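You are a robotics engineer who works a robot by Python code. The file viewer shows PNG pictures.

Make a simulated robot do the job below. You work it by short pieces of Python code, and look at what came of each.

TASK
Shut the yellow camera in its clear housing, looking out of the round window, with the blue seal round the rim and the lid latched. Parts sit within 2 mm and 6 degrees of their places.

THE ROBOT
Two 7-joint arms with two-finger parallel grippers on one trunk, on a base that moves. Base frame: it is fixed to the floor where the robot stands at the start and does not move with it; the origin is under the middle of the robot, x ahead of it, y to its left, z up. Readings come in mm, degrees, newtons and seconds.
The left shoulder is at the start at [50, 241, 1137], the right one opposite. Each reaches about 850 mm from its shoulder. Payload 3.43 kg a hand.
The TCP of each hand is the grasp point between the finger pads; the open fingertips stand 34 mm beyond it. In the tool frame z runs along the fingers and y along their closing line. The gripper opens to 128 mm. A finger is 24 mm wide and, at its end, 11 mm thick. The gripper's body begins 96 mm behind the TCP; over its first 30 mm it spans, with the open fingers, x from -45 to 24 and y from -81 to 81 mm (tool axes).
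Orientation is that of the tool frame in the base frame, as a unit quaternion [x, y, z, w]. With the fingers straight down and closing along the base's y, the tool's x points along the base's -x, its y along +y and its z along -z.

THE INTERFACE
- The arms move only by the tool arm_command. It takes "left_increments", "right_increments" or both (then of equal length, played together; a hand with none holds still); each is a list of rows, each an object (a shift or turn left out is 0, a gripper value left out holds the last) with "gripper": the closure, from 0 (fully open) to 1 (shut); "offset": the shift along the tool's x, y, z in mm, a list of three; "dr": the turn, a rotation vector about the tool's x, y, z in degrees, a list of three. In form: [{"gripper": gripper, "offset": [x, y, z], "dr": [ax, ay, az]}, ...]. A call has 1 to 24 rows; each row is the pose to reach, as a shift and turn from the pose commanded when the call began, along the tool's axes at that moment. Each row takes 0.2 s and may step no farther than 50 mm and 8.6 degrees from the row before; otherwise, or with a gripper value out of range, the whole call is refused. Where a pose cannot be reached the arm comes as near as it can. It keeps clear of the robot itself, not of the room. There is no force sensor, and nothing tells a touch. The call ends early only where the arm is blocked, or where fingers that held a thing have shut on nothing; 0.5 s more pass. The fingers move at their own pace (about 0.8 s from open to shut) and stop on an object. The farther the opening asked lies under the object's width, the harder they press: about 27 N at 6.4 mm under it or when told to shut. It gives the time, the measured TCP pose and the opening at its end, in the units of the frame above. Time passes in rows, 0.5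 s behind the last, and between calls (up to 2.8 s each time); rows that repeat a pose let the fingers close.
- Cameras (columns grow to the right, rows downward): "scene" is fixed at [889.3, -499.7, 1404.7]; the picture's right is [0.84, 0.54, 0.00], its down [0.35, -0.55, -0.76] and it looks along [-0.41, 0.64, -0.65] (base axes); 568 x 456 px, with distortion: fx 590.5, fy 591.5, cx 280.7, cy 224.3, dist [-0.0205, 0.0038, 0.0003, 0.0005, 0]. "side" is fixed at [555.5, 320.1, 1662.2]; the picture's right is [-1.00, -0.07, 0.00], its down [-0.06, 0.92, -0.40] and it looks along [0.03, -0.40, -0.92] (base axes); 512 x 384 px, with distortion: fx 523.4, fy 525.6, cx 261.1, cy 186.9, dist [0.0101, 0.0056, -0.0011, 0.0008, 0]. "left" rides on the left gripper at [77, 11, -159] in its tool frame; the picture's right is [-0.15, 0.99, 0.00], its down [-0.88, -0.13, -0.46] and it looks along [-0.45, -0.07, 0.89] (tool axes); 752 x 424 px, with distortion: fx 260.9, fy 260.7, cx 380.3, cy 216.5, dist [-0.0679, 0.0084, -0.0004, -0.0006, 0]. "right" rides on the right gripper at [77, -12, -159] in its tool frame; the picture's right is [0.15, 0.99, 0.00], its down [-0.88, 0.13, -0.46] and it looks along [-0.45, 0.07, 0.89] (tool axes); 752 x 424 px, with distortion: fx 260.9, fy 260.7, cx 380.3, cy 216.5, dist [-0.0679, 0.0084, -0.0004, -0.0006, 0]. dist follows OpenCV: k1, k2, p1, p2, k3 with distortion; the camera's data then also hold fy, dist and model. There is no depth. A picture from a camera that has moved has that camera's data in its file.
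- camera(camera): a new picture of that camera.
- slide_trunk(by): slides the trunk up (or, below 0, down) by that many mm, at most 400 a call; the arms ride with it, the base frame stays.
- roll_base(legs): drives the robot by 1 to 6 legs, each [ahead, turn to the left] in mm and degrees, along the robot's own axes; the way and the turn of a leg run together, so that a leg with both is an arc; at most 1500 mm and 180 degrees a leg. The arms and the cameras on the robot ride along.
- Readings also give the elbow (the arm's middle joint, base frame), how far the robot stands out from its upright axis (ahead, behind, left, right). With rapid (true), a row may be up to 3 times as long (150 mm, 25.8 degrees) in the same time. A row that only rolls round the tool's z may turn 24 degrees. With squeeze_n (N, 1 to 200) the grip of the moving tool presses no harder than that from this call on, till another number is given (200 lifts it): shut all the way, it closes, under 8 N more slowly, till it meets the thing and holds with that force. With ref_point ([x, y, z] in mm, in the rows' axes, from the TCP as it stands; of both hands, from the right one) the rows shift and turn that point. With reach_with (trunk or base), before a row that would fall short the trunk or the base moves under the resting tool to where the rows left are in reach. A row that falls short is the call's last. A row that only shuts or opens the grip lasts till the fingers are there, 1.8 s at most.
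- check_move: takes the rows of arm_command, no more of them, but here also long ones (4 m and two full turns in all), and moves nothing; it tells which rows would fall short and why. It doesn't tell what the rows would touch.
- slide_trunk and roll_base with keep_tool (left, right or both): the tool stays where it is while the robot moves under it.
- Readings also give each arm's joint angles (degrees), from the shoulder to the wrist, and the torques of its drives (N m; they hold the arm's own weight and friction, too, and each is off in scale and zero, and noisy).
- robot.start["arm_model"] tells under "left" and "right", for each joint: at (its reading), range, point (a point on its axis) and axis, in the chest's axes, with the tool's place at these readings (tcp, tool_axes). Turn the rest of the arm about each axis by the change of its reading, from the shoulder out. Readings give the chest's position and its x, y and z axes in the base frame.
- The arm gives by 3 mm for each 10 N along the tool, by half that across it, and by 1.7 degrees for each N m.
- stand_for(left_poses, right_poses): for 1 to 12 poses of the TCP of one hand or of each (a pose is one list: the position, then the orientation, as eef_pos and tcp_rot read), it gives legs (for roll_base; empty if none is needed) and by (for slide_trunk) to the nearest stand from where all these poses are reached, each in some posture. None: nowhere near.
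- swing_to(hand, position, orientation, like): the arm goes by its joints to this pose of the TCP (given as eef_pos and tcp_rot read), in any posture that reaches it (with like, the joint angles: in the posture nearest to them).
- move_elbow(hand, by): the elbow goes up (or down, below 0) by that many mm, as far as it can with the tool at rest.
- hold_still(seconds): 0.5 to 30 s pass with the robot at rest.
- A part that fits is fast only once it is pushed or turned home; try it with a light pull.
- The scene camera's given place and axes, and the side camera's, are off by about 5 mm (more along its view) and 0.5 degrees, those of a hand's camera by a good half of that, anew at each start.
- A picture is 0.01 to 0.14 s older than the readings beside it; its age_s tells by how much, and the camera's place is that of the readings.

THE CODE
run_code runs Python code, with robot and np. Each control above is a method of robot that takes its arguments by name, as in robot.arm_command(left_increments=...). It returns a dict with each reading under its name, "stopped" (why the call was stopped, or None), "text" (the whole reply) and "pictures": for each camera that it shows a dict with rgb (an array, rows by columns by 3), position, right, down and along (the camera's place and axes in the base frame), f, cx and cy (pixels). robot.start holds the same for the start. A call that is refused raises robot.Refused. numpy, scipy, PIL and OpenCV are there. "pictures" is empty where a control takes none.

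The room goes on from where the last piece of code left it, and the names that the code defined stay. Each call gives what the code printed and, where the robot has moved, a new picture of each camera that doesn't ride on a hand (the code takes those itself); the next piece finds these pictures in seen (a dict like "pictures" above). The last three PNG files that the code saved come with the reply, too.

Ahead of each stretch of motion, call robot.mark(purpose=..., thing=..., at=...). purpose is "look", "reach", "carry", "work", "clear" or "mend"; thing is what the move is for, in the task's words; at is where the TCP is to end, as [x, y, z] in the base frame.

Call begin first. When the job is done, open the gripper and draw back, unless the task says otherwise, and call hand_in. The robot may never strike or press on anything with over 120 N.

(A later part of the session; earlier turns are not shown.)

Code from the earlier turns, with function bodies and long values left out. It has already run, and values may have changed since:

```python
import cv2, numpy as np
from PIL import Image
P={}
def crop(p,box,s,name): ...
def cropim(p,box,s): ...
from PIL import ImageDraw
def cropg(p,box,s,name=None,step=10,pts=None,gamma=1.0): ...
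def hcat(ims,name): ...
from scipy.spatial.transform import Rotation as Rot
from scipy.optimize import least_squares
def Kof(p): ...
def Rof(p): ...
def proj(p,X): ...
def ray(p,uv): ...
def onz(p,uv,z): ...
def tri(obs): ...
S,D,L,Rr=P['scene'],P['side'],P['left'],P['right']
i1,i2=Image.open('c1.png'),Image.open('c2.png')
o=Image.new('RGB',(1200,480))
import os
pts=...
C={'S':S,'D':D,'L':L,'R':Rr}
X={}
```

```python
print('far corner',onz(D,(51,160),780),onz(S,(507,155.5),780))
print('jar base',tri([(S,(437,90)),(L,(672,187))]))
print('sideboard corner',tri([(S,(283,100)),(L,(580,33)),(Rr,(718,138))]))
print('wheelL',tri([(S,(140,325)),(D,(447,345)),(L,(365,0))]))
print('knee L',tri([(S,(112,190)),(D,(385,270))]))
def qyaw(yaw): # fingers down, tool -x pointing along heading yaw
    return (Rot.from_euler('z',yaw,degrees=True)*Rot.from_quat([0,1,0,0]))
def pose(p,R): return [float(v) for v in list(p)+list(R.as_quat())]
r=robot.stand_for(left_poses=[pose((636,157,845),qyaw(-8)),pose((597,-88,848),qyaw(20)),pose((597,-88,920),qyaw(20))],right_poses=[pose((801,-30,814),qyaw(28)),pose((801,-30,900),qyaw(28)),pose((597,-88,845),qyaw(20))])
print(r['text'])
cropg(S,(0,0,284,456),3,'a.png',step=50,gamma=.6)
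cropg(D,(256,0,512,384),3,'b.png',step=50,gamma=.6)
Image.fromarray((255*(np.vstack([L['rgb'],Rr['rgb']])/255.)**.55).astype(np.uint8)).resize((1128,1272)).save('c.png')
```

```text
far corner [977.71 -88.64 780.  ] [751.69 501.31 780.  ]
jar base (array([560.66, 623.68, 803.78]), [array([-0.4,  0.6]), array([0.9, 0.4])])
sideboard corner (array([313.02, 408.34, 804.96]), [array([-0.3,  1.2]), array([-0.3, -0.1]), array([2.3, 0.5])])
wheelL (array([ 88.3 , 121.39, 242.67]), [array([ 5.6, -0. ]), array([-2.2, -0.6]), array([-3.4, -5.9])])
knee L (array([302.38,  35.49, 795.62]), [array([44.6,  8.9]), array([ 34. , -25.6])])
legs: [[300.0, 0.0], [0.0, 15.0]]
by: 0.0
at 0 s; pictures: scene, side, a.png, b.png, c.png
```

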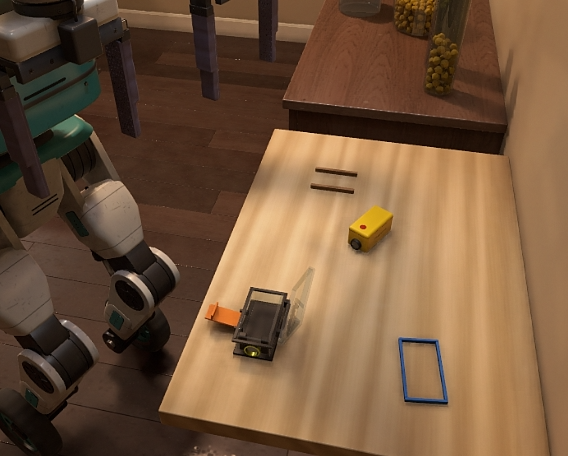

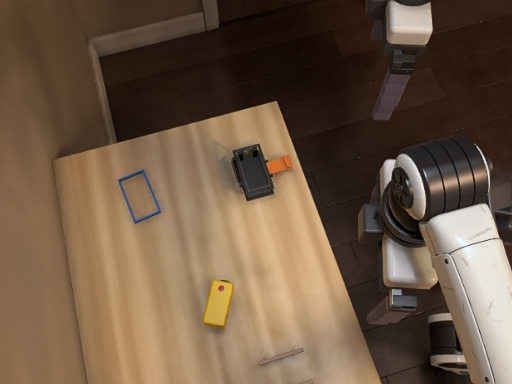

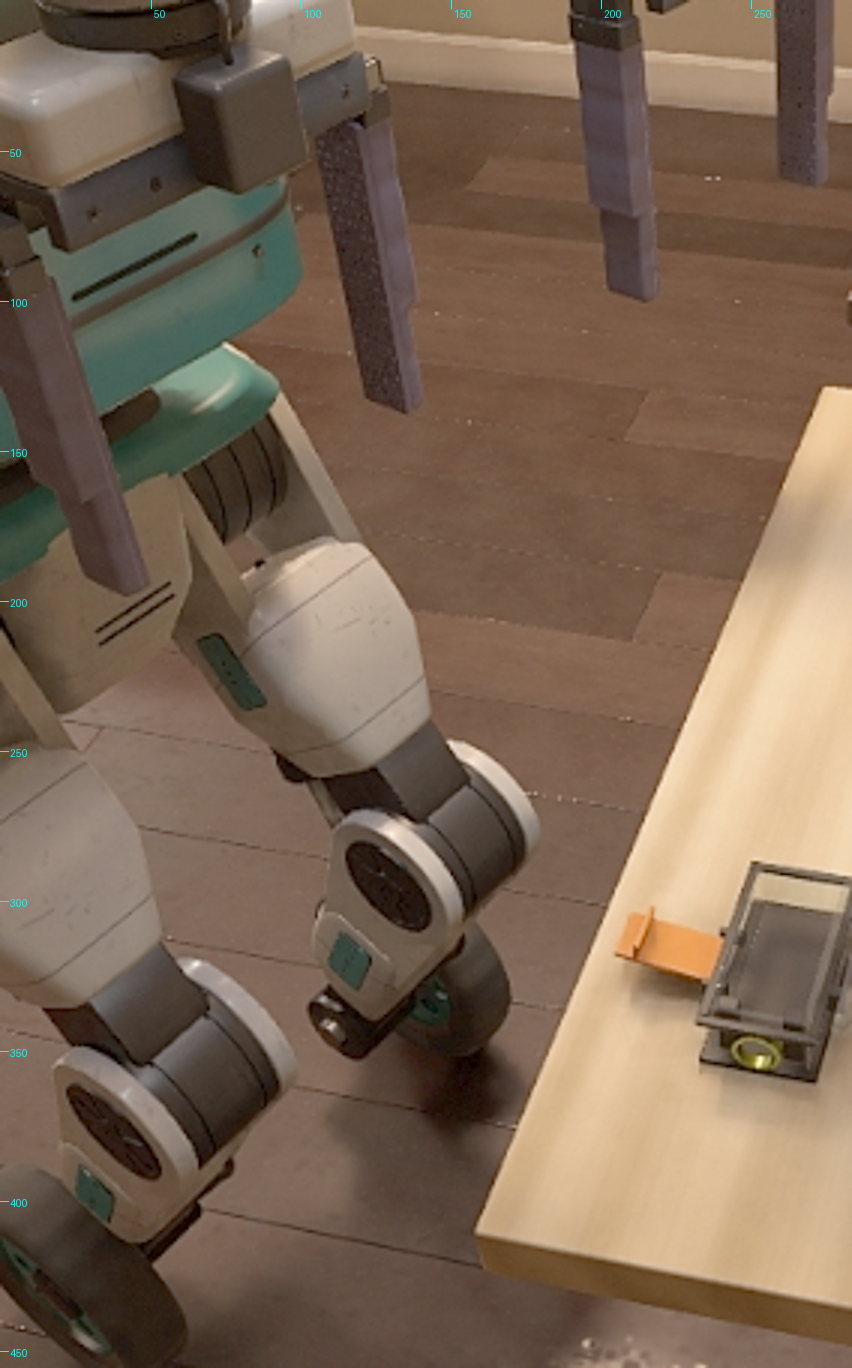

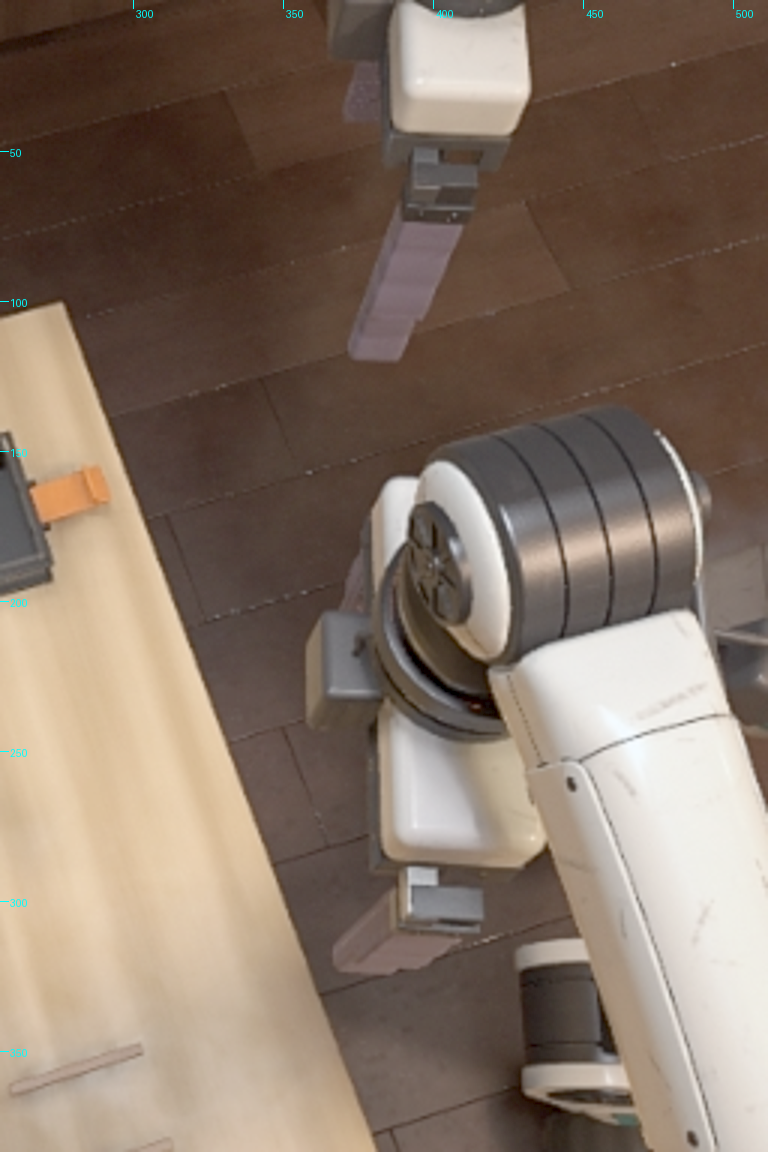

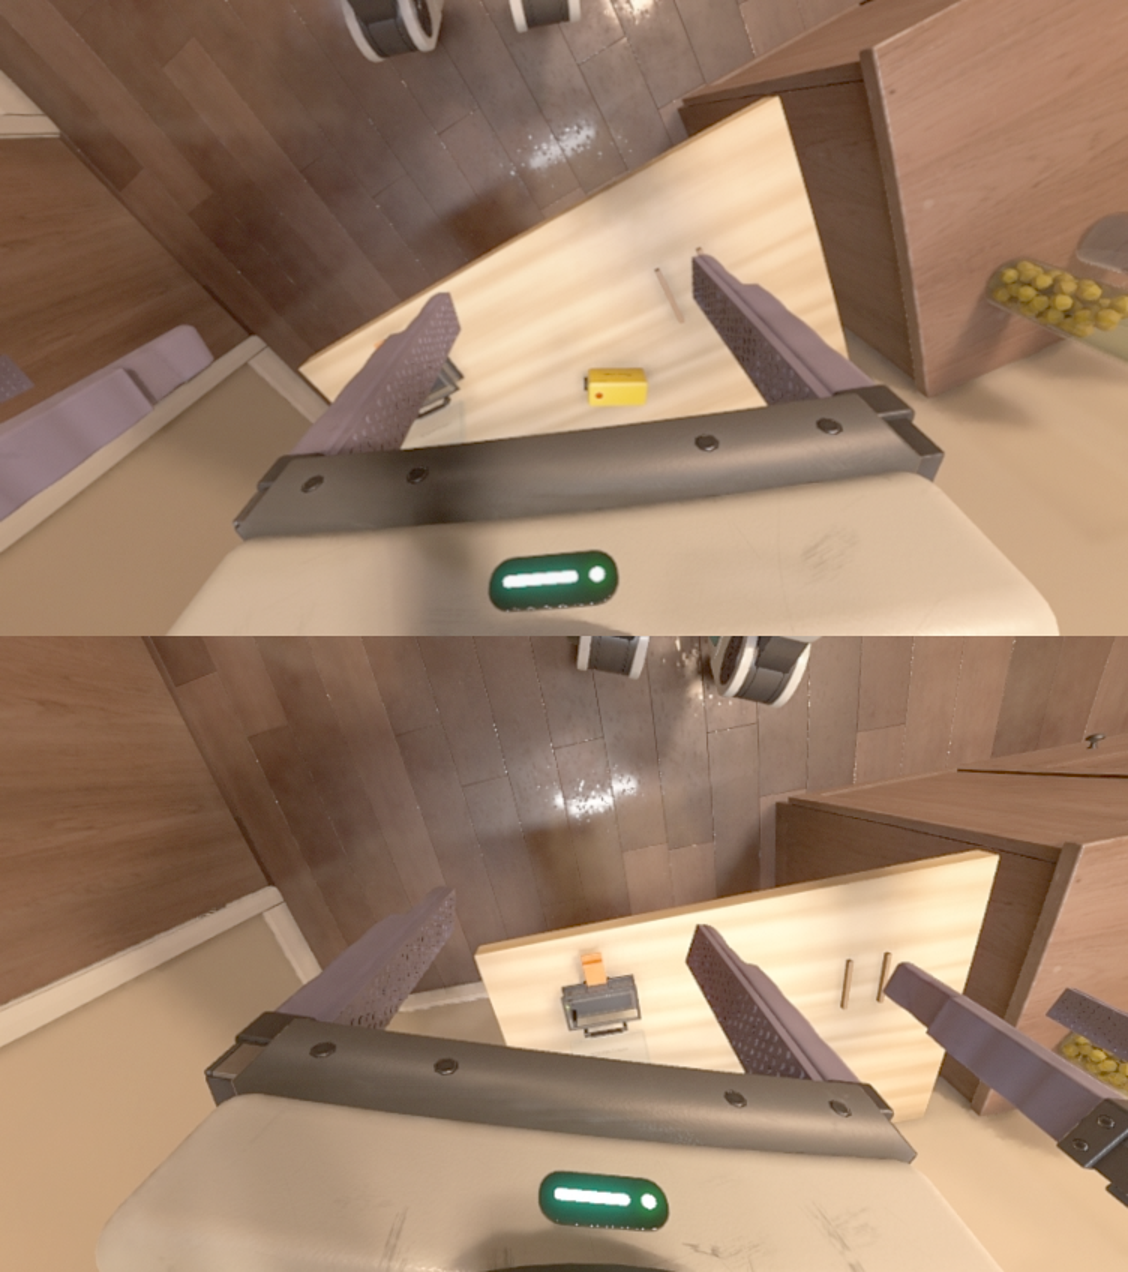

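```python
def sym(p,uvR,uvL):
    f=lambda q:np.r_[proj(p,[q[0],-q[1],q[2]])[0]-uvR,proj(p,[q[0],q[1],q[2]])[0]-uvL]
    s=least_squares(f,[100,50,800]);return s.x,s.fun
print('belly slot',sym(S,(25,100),(65,78)));print('pelvis slot',sym(S,(32,210),(56.5,193.5)))
print('knees',sym(S,(98,357),(154,302)))
AM=robot.start['arm_model']
def fk(hand,q):
    m=AM[hand];Rm=np.eye(3);t=np.zeros(3);ptsj=[];axs=[]
    for i in range(7):
        ax=np.array(m['axis'][i]);ax=ax/np.linalg.norm(ax);p=np.array(m['point'][i])
        ptsj.append(Rm@p+t);axs.append(Rm@ax)
        Ri=Rot.from_rotvec(ax*np.radians(q[i]-m['at'][i])).as_matrix()
        t=Rm@(p-Ri@p)+t;Rm=Rm@Ri
    return Rm@np.array(m['tcp'])+t,Rm@np.array(m['tool_axes']).T,np.array(ptsj),np.array(axs)
def ik(hand,p,R,stand,q0=None,cz=1138):
    m=AM[hand];B=Rot.from_euler('z',stand[2],degrees=True)
    pl=B.inv().apply(np.array(p,float)-[stand[0],stand[1],cz]);Rl=(B.inv()*R)
    rg=np.array(m['range']);q0=np.clip(np.array(m['at'] if q0 is None else q0),rg[:,0]+3.1,rg[:,1]-3.1)
    def f(q):
        a,b,_,_=fk(hand,q);return np.r_[a-pl,300*(Rot.from_matrix(b)*Rl.inv()).as_rotvec(),0.01*(q-q0)]
    s=least_squares(f,q0,bounds=(rg[:,0]+3,rg[:,1]-3))
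    J=fk(hand,s.x)[2]
    return s.x.round(0),round(np.linalg.norm(s.fun[:6]),1),J[3].round(0),J[5].round(0)
def tilt(yaw,back=0,left=0):
    # wrist leans toward robot by back, to the left by left
    Z=Rot.from_euler('z',yaw,degrees=True)
    return Z*Rot.from_euler('y',-back,degrees=True)*Rot.from_euler('x',-left,degrees=True)*Rot.from_quat([0,1,0,0])
for st in [(170,0,15),(190,0,10),(180,20,14),(210,0,0),(200,15,10)]:
    print(st)
    for h,n,p,R in [('left','cam',(636,157,845),qyaw(-8)),('left','house',(597,-88,848),qyaw(20)),('left','house hi',(597,-88,920),qyaw(20)),('left','camB',(636,157,845),qyaw(82)),('left','houseB',(597,-88,848),qyaw(110)),
      ('right','seal',(801,-30,814),qyaw(28)),('right','seal hi',(780,-30,930),qyaw(28)),('right','house',(597,-88,845),qyaw(20)),('right','latch',(505,-122,820),tilt(20,25))]:
        print('  ',h,n,*ik(h,p,R,st))
```

```text
belly slot (array([136.24,  39.8 , 966.21]), array([-0.27, -0.52,  0.28,  0.55]))
pelvis slot (array([ 29.7 ,  29.91, 696.19]), array([-0.02, -0.03,  0.02,  0.03]))
knees (array([182.17,  86.28, 417.44]), array([-0.49, -0.52,  0.54,  0.57]))
(170, 0, 15)
   left cam [  87.   14.  -97.   80.  -91.   82. -136.] 0.0 [355. 296. -17.] [491.  31. -57.]
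   left house [ 81. -20. -90.  63. -99.  87. -92.] 13.2 [331. 116. -45.] [ 387. -179.  -54.]
   left house hi [ 93. -20. -90.  64. -87.  89. -91.] 12.7 [334. 116.  15.] [ 387. -180.   18.]
   left camB [ 87.  14. -96.  80. -92.  83. -46.] 0.0 [355. 297. -19.] [491.  31. -57.]
   left houseB [ 81. -20. -90.  63. -99.  87.  -2.] 13.2 [331. 116. -45.] [ 387. -179.  -54.]
   right seal [  78.   22.  -82.   54. -101.   86. -160.] 0.0 [ 339. -336.  -61.] [ 602. -192.  -88.]
   right seal hi [  87.   26.  -78.   65.  -97.   98. -154.] 0.0 [ 338. -358.  -13.] [ 582. -187.   28.]
   right house [  71.   50.  -79.  118. -102.   93. -118.] 0.0 [ 256. -464.  -67.] [ 390. -196.  -57.]
   right latch [   2.   31.  -28.  141. -161.  108. -141.] 57.2 [  78. -395. -268.] [ 254. -199. -122.]
(190, 0, 10)
   left cam [  87.   24.  -97.   92.  -93.   82. -129.] 0.0 [341. 348. -16.] [466.  77. -57.]
   left house [ 87. -16. -98.  70. -90.  83. -84.] 0.0 [343. 138. -16.] [ 386. -157.  -54.]
   left house hi [ 96. -15. -93.  71. -84.  88. -84.] 0.0 [342. 140.  28.] [ 386. -157.   18.]
   left camB [ 86.  24. -95.  92. -94.  83. -39.] 0.0 [341. 348. -22.] [467.  77. -57.]
   left houseB [ 87. -16. -98.  70. -90.  83.   6.] 0.0 [343. 138. -16.] [ 386. -157.  -54.]
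   right seal [  78.   15.  -83.   53. -101.   86. -160.] 0.0 [ 348. -303.  -61.] [ 597. -136.  -88.]
   right seal hi [  87.   19.  -79.   64.  -97.   98. -154.] 0.0 [ 349. -325.  -12.] [ 576. -132.   28.]
   right house [  72.   43.  -80.  118. -103.   94. -117.] 0.0 [ 279. -438.  -72.] [ 386. -157.  -57.]
   right latch [   9.   32.  -39.  141. -161.  108. -136.] 54.3 [ 107. -395. -264.] [ 246. -170. -121.]
(180, 20, 14)
   left cam [  87.   14.  -97.   83.  -92.   82. -132.] 0.0 [355. 295. -17.] [476.  23. -57.]
   left house [  81.  -20.  -90.   65. -100.   87.  -89.] 19.6 [331. 116. -47.] [ 375. -181.  -54.]
   left house hi [ 93. -20. -90.  66. -87.  88. -88.] 19.2 [334. 116.  15.] [ 375. -182.   18.]
   left camB [ 87.  14. -96.  83. -93.  83. -42.] 0.0 [355. 296. -20.] [476.  23. -57.]
   left houseB [  81.  -20.  -90.   65. -100.   87.    1.] 19.6 [331. 116. -47.] [ 375. -181.  -54.]
   right seal [  77.   25.  -82.   60. -101.   86. -159.] 0.0 [ 333. -352.  -63.] [ 591. -199.  -88.]
   right seal hi [  86.   28.  -77.   70.  -97.   99. -153.] 0.0 [ 332. -372.  -15.] [ 570. -194.   28.]
   right house [  71.   52.  -79.  121. -102.   92. -119.] 0.0 [ 244. -475.  -65.] [ 379. -206.  -57.]
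   right latch [  -4.   28.  -19.  141. -161.  107. -150.] 67.1 [  51. -381. -277.] [ 254. -219. -127.]
(210, 0, 0)
   left cam [  87.   40.  -97.  108.  -95.   82. -119.] 0.0 [299. 426. -15.] [426. 157. -57.]
   left house [ 87.  -2. -97.  86. -92.  83. -72.] 0.0 [358. 209. -18.] [387. -88. -54.]
   left house hi [ 96.  -2. -93.  87. -84.  88. -72.] 0.0 [358. 211.  29.] [387. -88.  18.]
   left camB [ 85.  40. -94. 108. -96.  84. -30.] 0.0 [298. 427. -24.] [426. 157. -57.]
   left houseB [ 86.  -2. -95.  86. -94.  85.  18.] 0.0 [358. 210. -25.] [387. -88. -54.]
   right seal [  79.   -2.  -85.   40. -101.   85. -167.] 0.0 [ 354. -212.  -57.] [591. -30. -88.]
   right seal hi [  88.    4.  -80.   54.  -97.   97. -159.] 0.0 [ 361. -243.   -5.] [570. -30.  28.]
   right house [  74.   30.  -83.  112. -103.   94. -120.] 0.0 [ 318. -380.  -75.] [387. -88. -57.]
   right latch [  16.   29.  -49.  141. -161.  109. -137.] 35.3 [ 138. -377. -265.] [ 235. -136. -114.]
(200, 15, 10)
   left cam [  87.   22.  -97.   94.  -93.   82. -126.] 0.0 [344. 341. -16.] [454.  64. -57.]
   left house [ 87. -18. -98.  69. -90.  83. -83.] 0.0 [338. 126. -16.] [ 373. -170.  -54.]
   left house hi [ 96. -18. -93.  70. -83.  88. -83.] 0.0 [338. 128.  28.] [ 373. -170.   18.]
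   left camB [ 86.  23. -95.  94. -94.  84. -36.] 0.0 [343. 341. -23.] [454.  64. -57.]
   left houseB [ 87. -18. -98.  69. -90.  83.   7.] 0.0 [338. 126. -15.] [ 373. -170.  -54.]
   right seal [  77.   19.  -83.   60. -102.   86. -158.] 0.0 [ 342. -326.  -64.] [ 584. -149.  -88.]
   right seal hi [  86.   23.  -78.   70.  -97.   99. -152.] 0.0 [ 343. -345.  -15.] [ 563. -145.   28.]
   right house [  71.   46.  -80.  121. -103.   93. -117.] 0.0 [ 267. -452.  -71.] [ 373. -170.  -57.]
   right latch [   4.   32.  -33.  141. -161.  107. -141.] 66.5 [  86. -395. -268.] [ 247. -184. -127.]
at 0 s; pictures: none, as the robot has not moved
```

```python
robot.mark(purpose='reach',thing='yellow camera',at=[614,183,1037])
r=robot.roll_base(legs=[[208,6]]);print(r['text'])
LOG=[]
def snap(c,tag):
    r=robot.camera(camera=c);p=dict(r['pictures'][c]);p['cam']=c;p['tag']=tag
    for h in ['left','right']:
        if h+'_eef_pos' in r: p[h]=(np.array(r[h+'_eef_pos']),np.array(r[h+'_tcp_rot']),r[h+'_grip_width']) if h!='right' else p['right']
    p['rd']={k:v for k,v in r.items() if k not in('pictures',)}
    LOG.append(p);return p
L1=snap('left','L1');R1=snap('right','R1')
print(L1['rd'])
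Image.fromarray(np.vstack([L1['rgb'],R1['rgb']])).save('c.png')
```

```text
time: 1.9
left_eef_pos: [612.5, 182.3, 1035.3]
left_tcp_rot: [-0.053, 0.999, 0.0, 0.0]
left_grip_width: 128.2
left_joint angles: [105.3, 34.3, -84.1, 103.2, -74.2, 101.0, -108.9]
left_joint torques: [8.83, -0.28, 4.58, -1.64, 0.06, 0.06, -0.05]
left_elbow: [473.1, 439.0, 1210.4]
right_eef_pos: [633.3, -99.2, 1051.3]
right_tcp_rot: [-0.052, 0.999, 0.0, -0.001]
right_grip_width: 128.1
right_joint angles: [92.4, 35.4, -64.6, 105.4, -80.3, 115.2, -107.4]
right_joint torques: [12.47, -0.02, 6.35, -0.74, 0.09, 0.02, -0.11]
right_elbow: [559.4, -362.6, 1156.8]
trunk travel left (down, up): [-309.0, 93.0]
robot x, y, heading: [207.6, 10.0, 6.1]
stands out: [466.0, 280.0, 460.0, 475.0]
chest position: [206.5, 10.5, 1136.9]
chest axes: [[0.9947, 0.1032, -0.0003], [-0.1032, 0.9947, 0.0], [0.0003, 0.0, 1.0]]
{'stopped': None, 'text': 'taken', 'taken': ''}
at 2 s; pictures: scene, side, c.png
```

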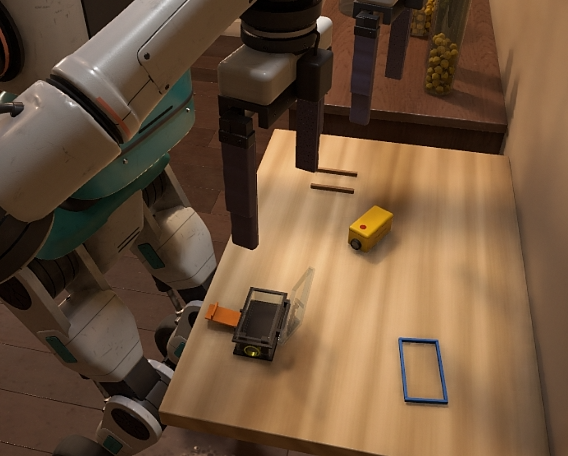

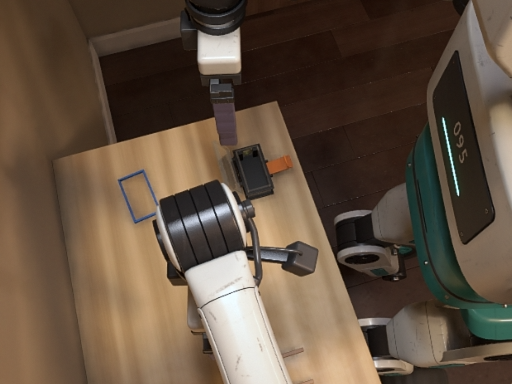

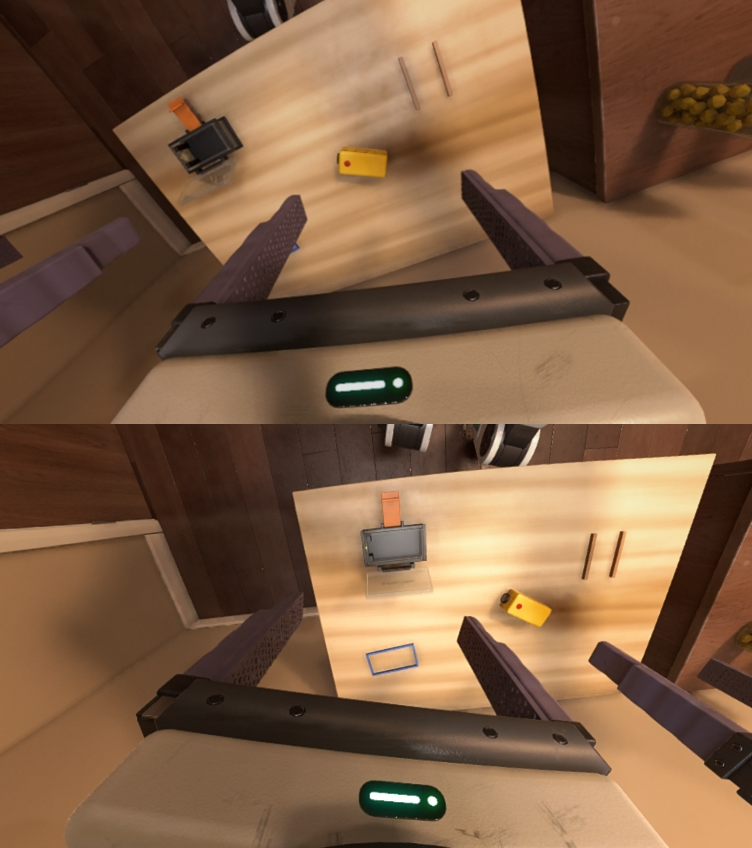

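```python
last=r
def snap(c,n=4):
    ps=[robot.camera(camera=c)['pictures'][c] for _ in range(n)]
    p=dict(ps[-1]);p['rgb']=np.mean([q['rgb'].astype(float) for q in ps],0).round().astype(np.uint8);p['cam']=c
    p['rd']={k:v for k,v in last.items() if k!='pictures'}
    return p
L1=snap('left');R1=snap('right');S1=snap('scene');D1=snap('side')
for p,c in [(S,'scene'),(D,'side'),(L,'left'),(Rr,'right')]:
    p['cam']=c;p['rd']={k:v for k,v in robot.start.items() if k!='pictures'}
for p in [L,L1,Rr,R1]:
    h=p['cam'];T=Rot.from_quat(p['rd'][h+'_tcp_rot']);t=np.array(p['rd'][h+'_eef_pos'])
    print(h,p['position'],T.inv().apply(p['position']-t),(Rof(p)@T.as_matrix()).round(4).tolist())
cropg(R1,(345,58,450,185),9,'a.png',gamma=.8)
cropg(L1,(155,88,260,215),9,'b.png',gamma=.7)
hcat([cropg(L1,(330,135,395,190),8),cropg(R1,(492,155,557,210),8),cropg(R1,(360,205,425,260),8)],'c.png')
```

```text
left [ 344.1  139.9 1196.5] [  77.06   11.45 -159.45] [[-0.1457, 0.9893, 0.0003], [-0.8812, -0.1296, -0.4546], [-0.4497, -0.0665, 0.8907]]
left [ 535.2  185.8 1197.2] [  76.5    11.66 -161.9 ] [[-0.1484, 0.9889, -0.0012], [-0.8796, -0.1326, -0.4569], [-0.452, -0.0667, 0.8895]]
right [ 336.5 -164.9 1210.9] [  75.4  -11.1 -159.9] [[0.1465, 0.9892, 0.0012], [-0.8806, 0.131, -0.4554], [-0.4507, 0.0657, 0.8903]]
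right [ 557.1 -119.3 1211.7] [  78.2   -12.06 -160.25] [[0.1435, 0.9897, 0.0009], [-0.8808, 0.1281, -0.4559], [-0.4513, 0.0646, 0.89]]
at 2 s; pictures: a.png, b.png, c.png
```

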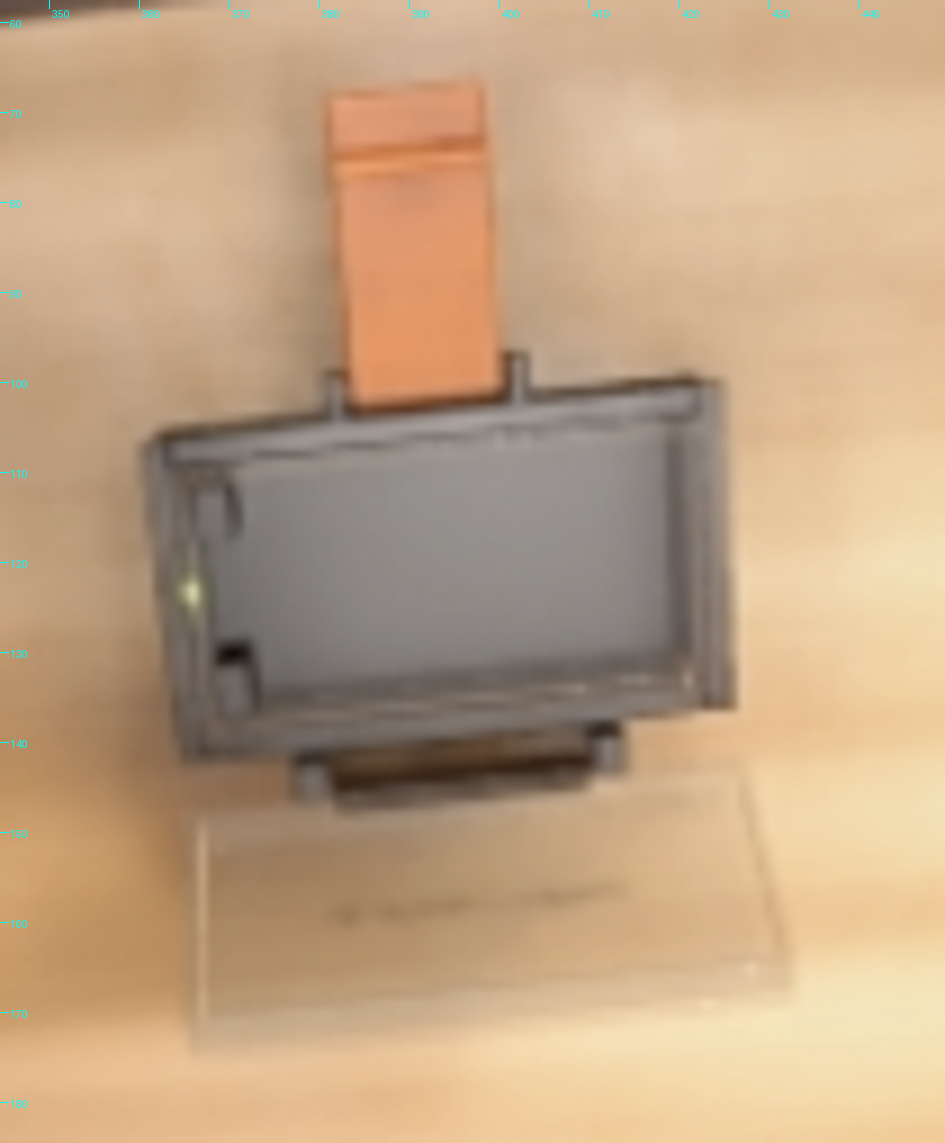

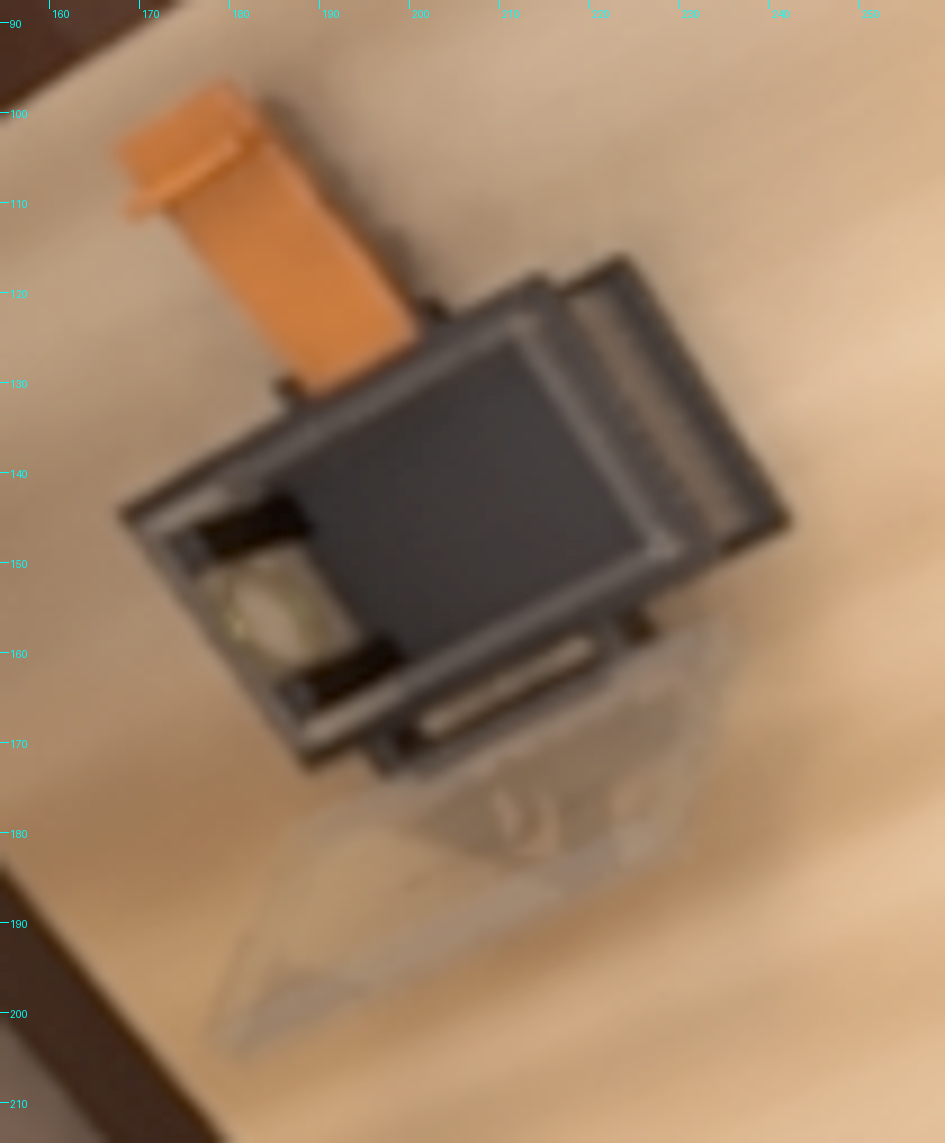

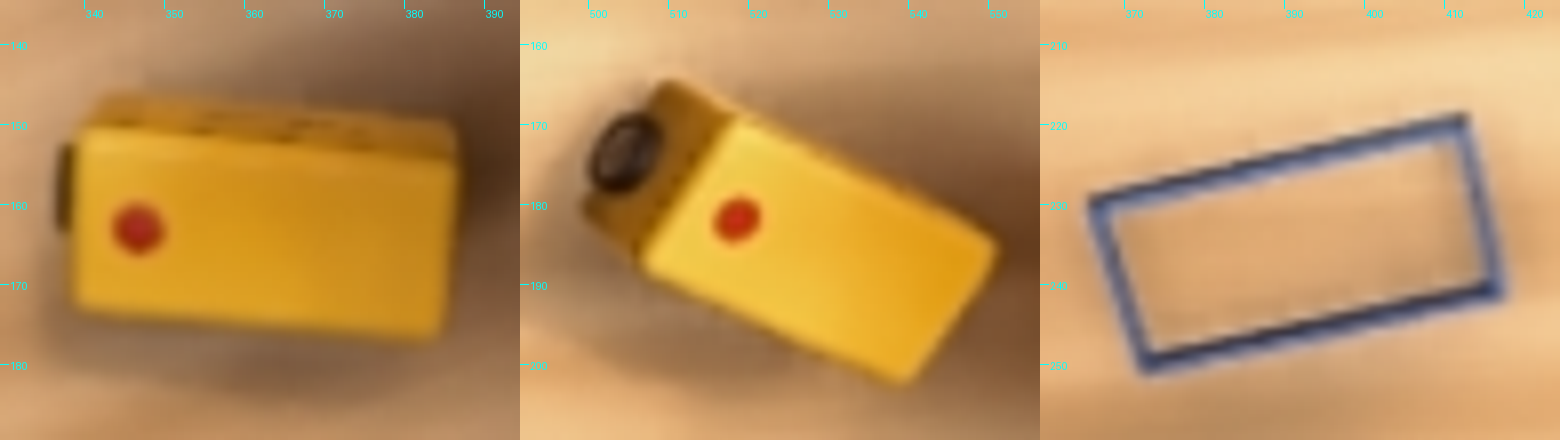

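```python
for a,b in [(L,Rr),(L1,R1)]:
    print(Rof(a)@(b['position']-a['position']),Rot.from_matrix(Rof(a)@Rof(b).T).as_rotvec(degrees=True))
def tips(p,h=None):
    h=h or p['cam'];T=Rot.from_quat(p['rd'][h+'_tcp_rot']);t=np.array(p['rd'][h+'_eef_pos']);w=p['rd'][h+'_grip_width']/2
    return proj(p,T.apply([[x,s*(w+d),34] for s in(-1,1) for d in (0,11) for x in(-12,12)])+t)
hcat([cropg(L1,(270,180,320,235),14,pts=tips(L1),gamma=.7),cropg(L1,(450,158,500,213),14,pts=tips(L1),gamma=.7)],'a.png')
hcat([cropg(R1,(270,155,320,210),14,pts=tips(R1),gamma=.6),cropg(R1,(445,180,495,235),14,pts=tips(R1),gamma=.7)],'b.png')
hcat([cropg(S1,(215,130,335,260),6,pts=tips(S1,'right'),gamma=.6),cropg(S1,(330,40,430,140),7,pts=tips(S1,'left'),gamma=.6),cropg(D1,(200,90,250,160),8,pts=tips(D1,'right'),gamma=.6)],'c.png')
```

```text
[-302.73   38.84    3.75] [  0.05   7.55 -14.88]
[-303.86   37.91    2.75] [  0.18   7.5  -14.89]
at 2 s; pictures: a.png, b.png, c.png
```

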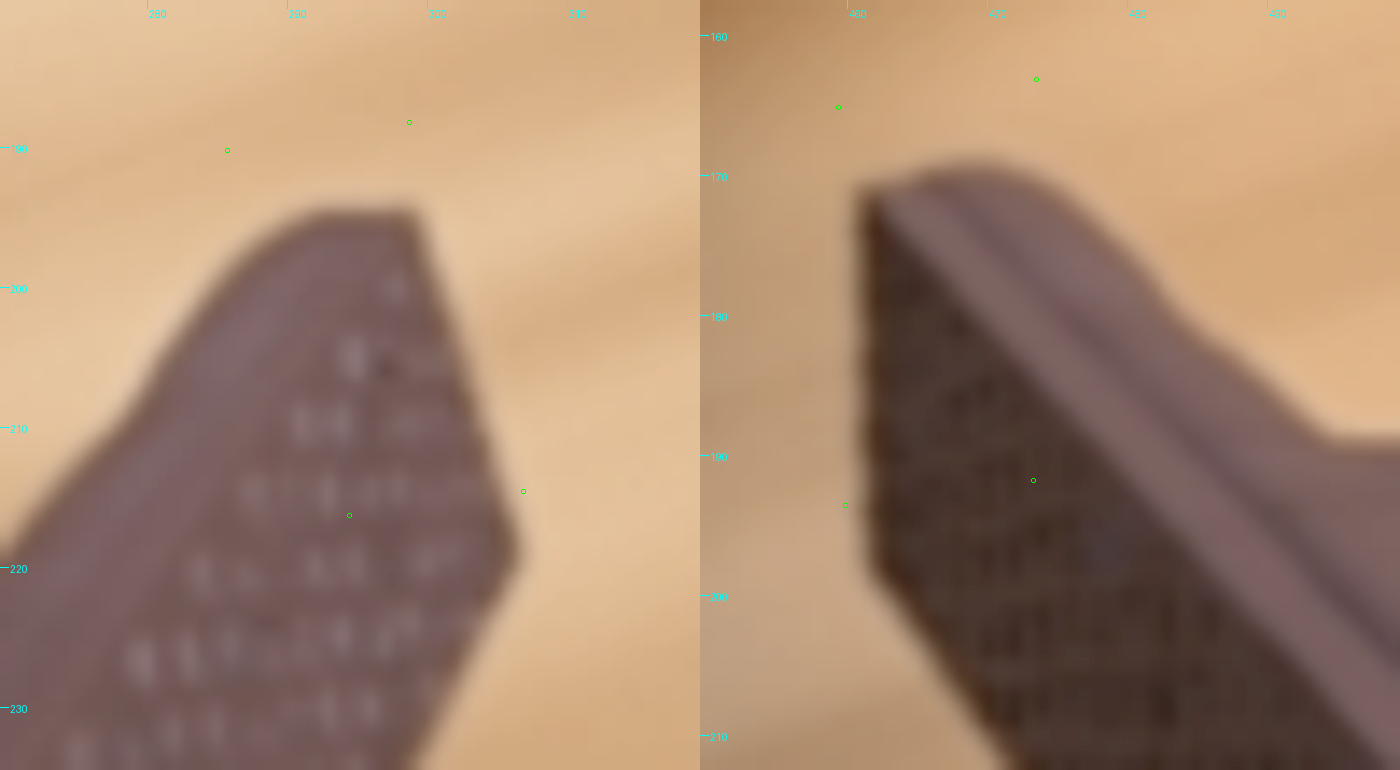

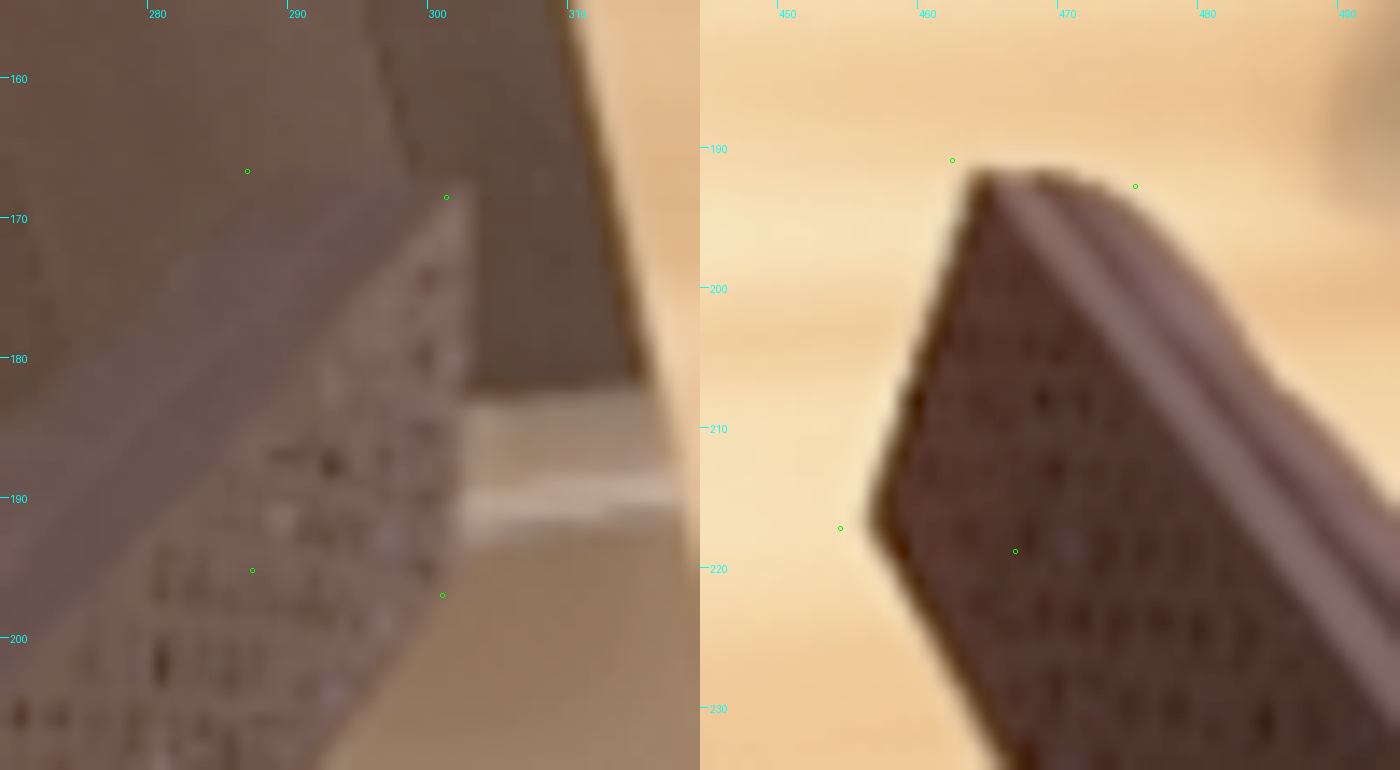

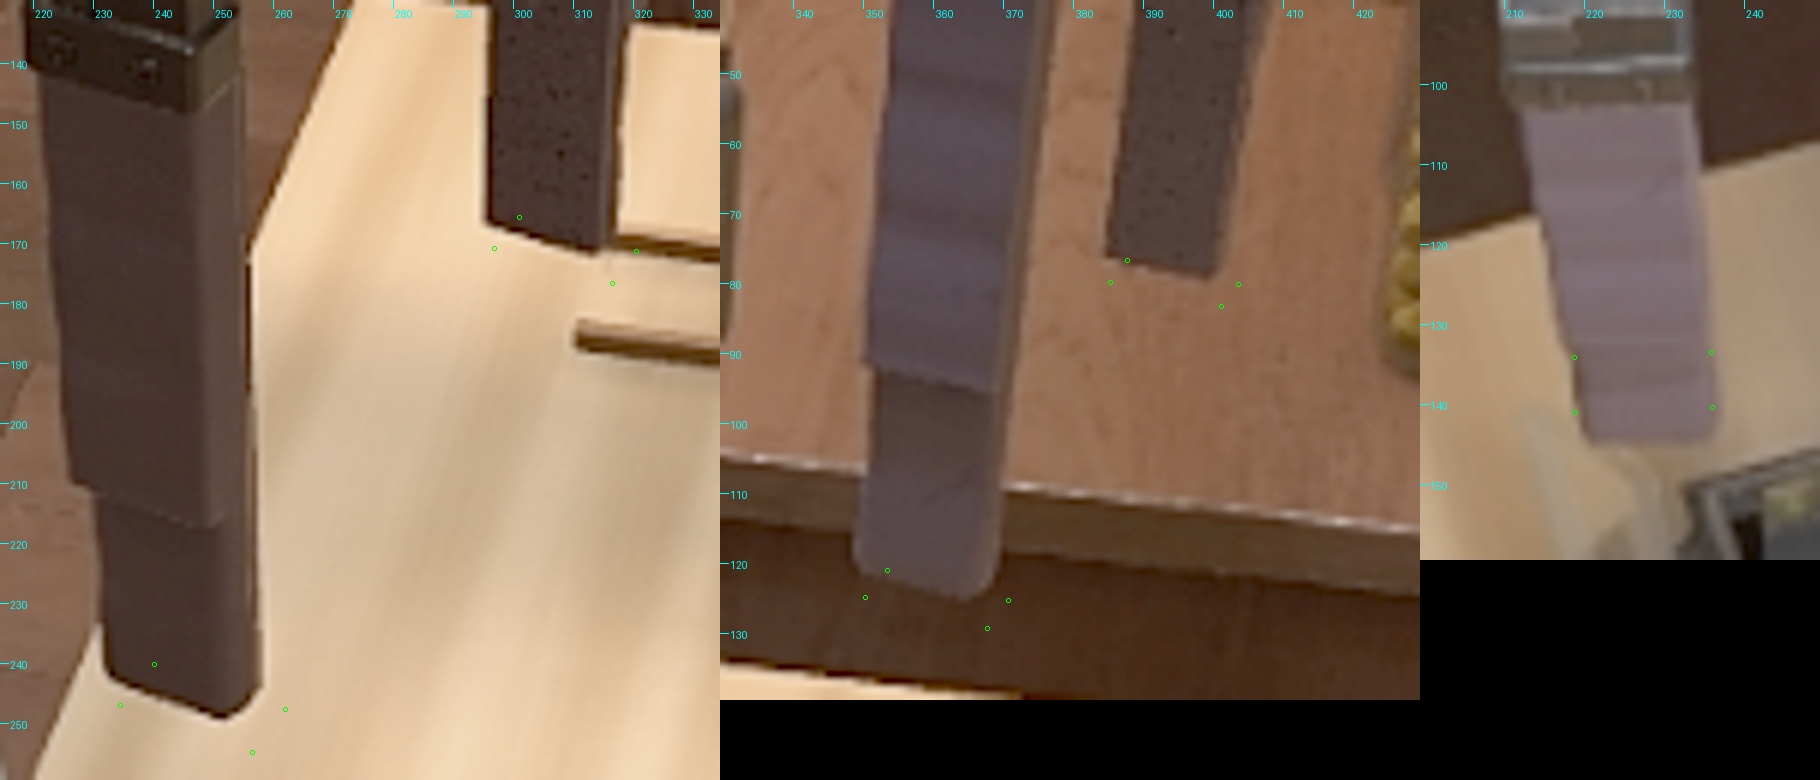

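```python
from scipy.sparse import lil_matrix
PIC={'S':S,'D':D,'L':L,'R':Rr,'L1':L1,'R1':R1}
def ortho(M):
    U,_,V=np.linalg.svd(np.array(M));return U@V
NOM={'left':(np.array([77,11.3,-159.4]),ortho([[-0.147,0.9891,0],[-0.8804,-0.1311,-0.4557],[-0.4508,-0.0666,0.8901]])),
     'right':(np.array([77,-11.6,-159.4]),ortho([[0.145,0.9894,0.001],[-0.8807,0.1295,-0.4557],[-0.451,0.0652,0.8901]]))}
def add(k,*o): pts.setdefault(k,[]).extend(o)
add('red',('L1',(346.8,163.1)),('R1',(518.6,181.8)))
add('s1',('R1',(412.1,219.6)));add('s2',('R1',(416.7,240.9)));add('s3',('R1',(372.6,250.3)));add('s4',('R1',(366.4,230.2)))
add('fl_latch_win',('R1',(360.1,106.4)),('L1',(167.2,144.5)))
add('fl_latch_back',('R1',(425.2,99.5)),('L1',(214.6,117.5)))
add('fl_hinge_back',('R1',(426.5,136.3)))
add('fl_hinge_win',('R1',(364.8,142.2)),('L1',(188.7,173.7)))
add('base_latch_back',('L1',(223.7,115.6)))
add('base_hinge_back',('L1',(242.8,146)),('D',(246.5,200.6)))
add('latch_tip_win',('R1',(380.5,67.9)),('L1',(166.5,104)))
add('latch_tip_back',('R1',(398.3,66.2)),('L1',(179.5,96.2)))
add('hook_win',('L1',(168.3,111.2)));add('hook_back',('L1',(181,103.5)))
add('cam1',('L1',(338.9,150.3)),('R1',(518.7,168.6)));add('cam2',('L1',(338.3,173)),('R1',(506.3,188)))
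add('cam3',('L1',(384.3,177.3)),('R1',(540,203)));add('cam4',('L1',(387,154.6)),('R1',(551.8,185.3)))
add('hinge_back',('R1',(414.2,143.2)))
ims=[cropg(L1,(98,114,128,144),8),cropg(R1,(278,53,308,83),8),cropg(R1,(700,15,730,45),8),cropg(L1,(538,192,568,222),8)]
hcat(ims,'a.png')
hcat([cropg(S,(300,160,365,200),6),cropg(L1,(390,35,460,115),6),cropg(R1,(575,100,635,162),6),cropg(D,(250,340,320,384),6)],'b.png')
hcat([cropg(S,(20,110,150,205),7,pts=tips(S,'right'),gamma=.6),cropg(S,(190,40,290,110),7,pts=tips(S,'left'),gamma=.6)],'c.png')
```

```text
at 2 s; pictures: a.png, b.png, c.png
```

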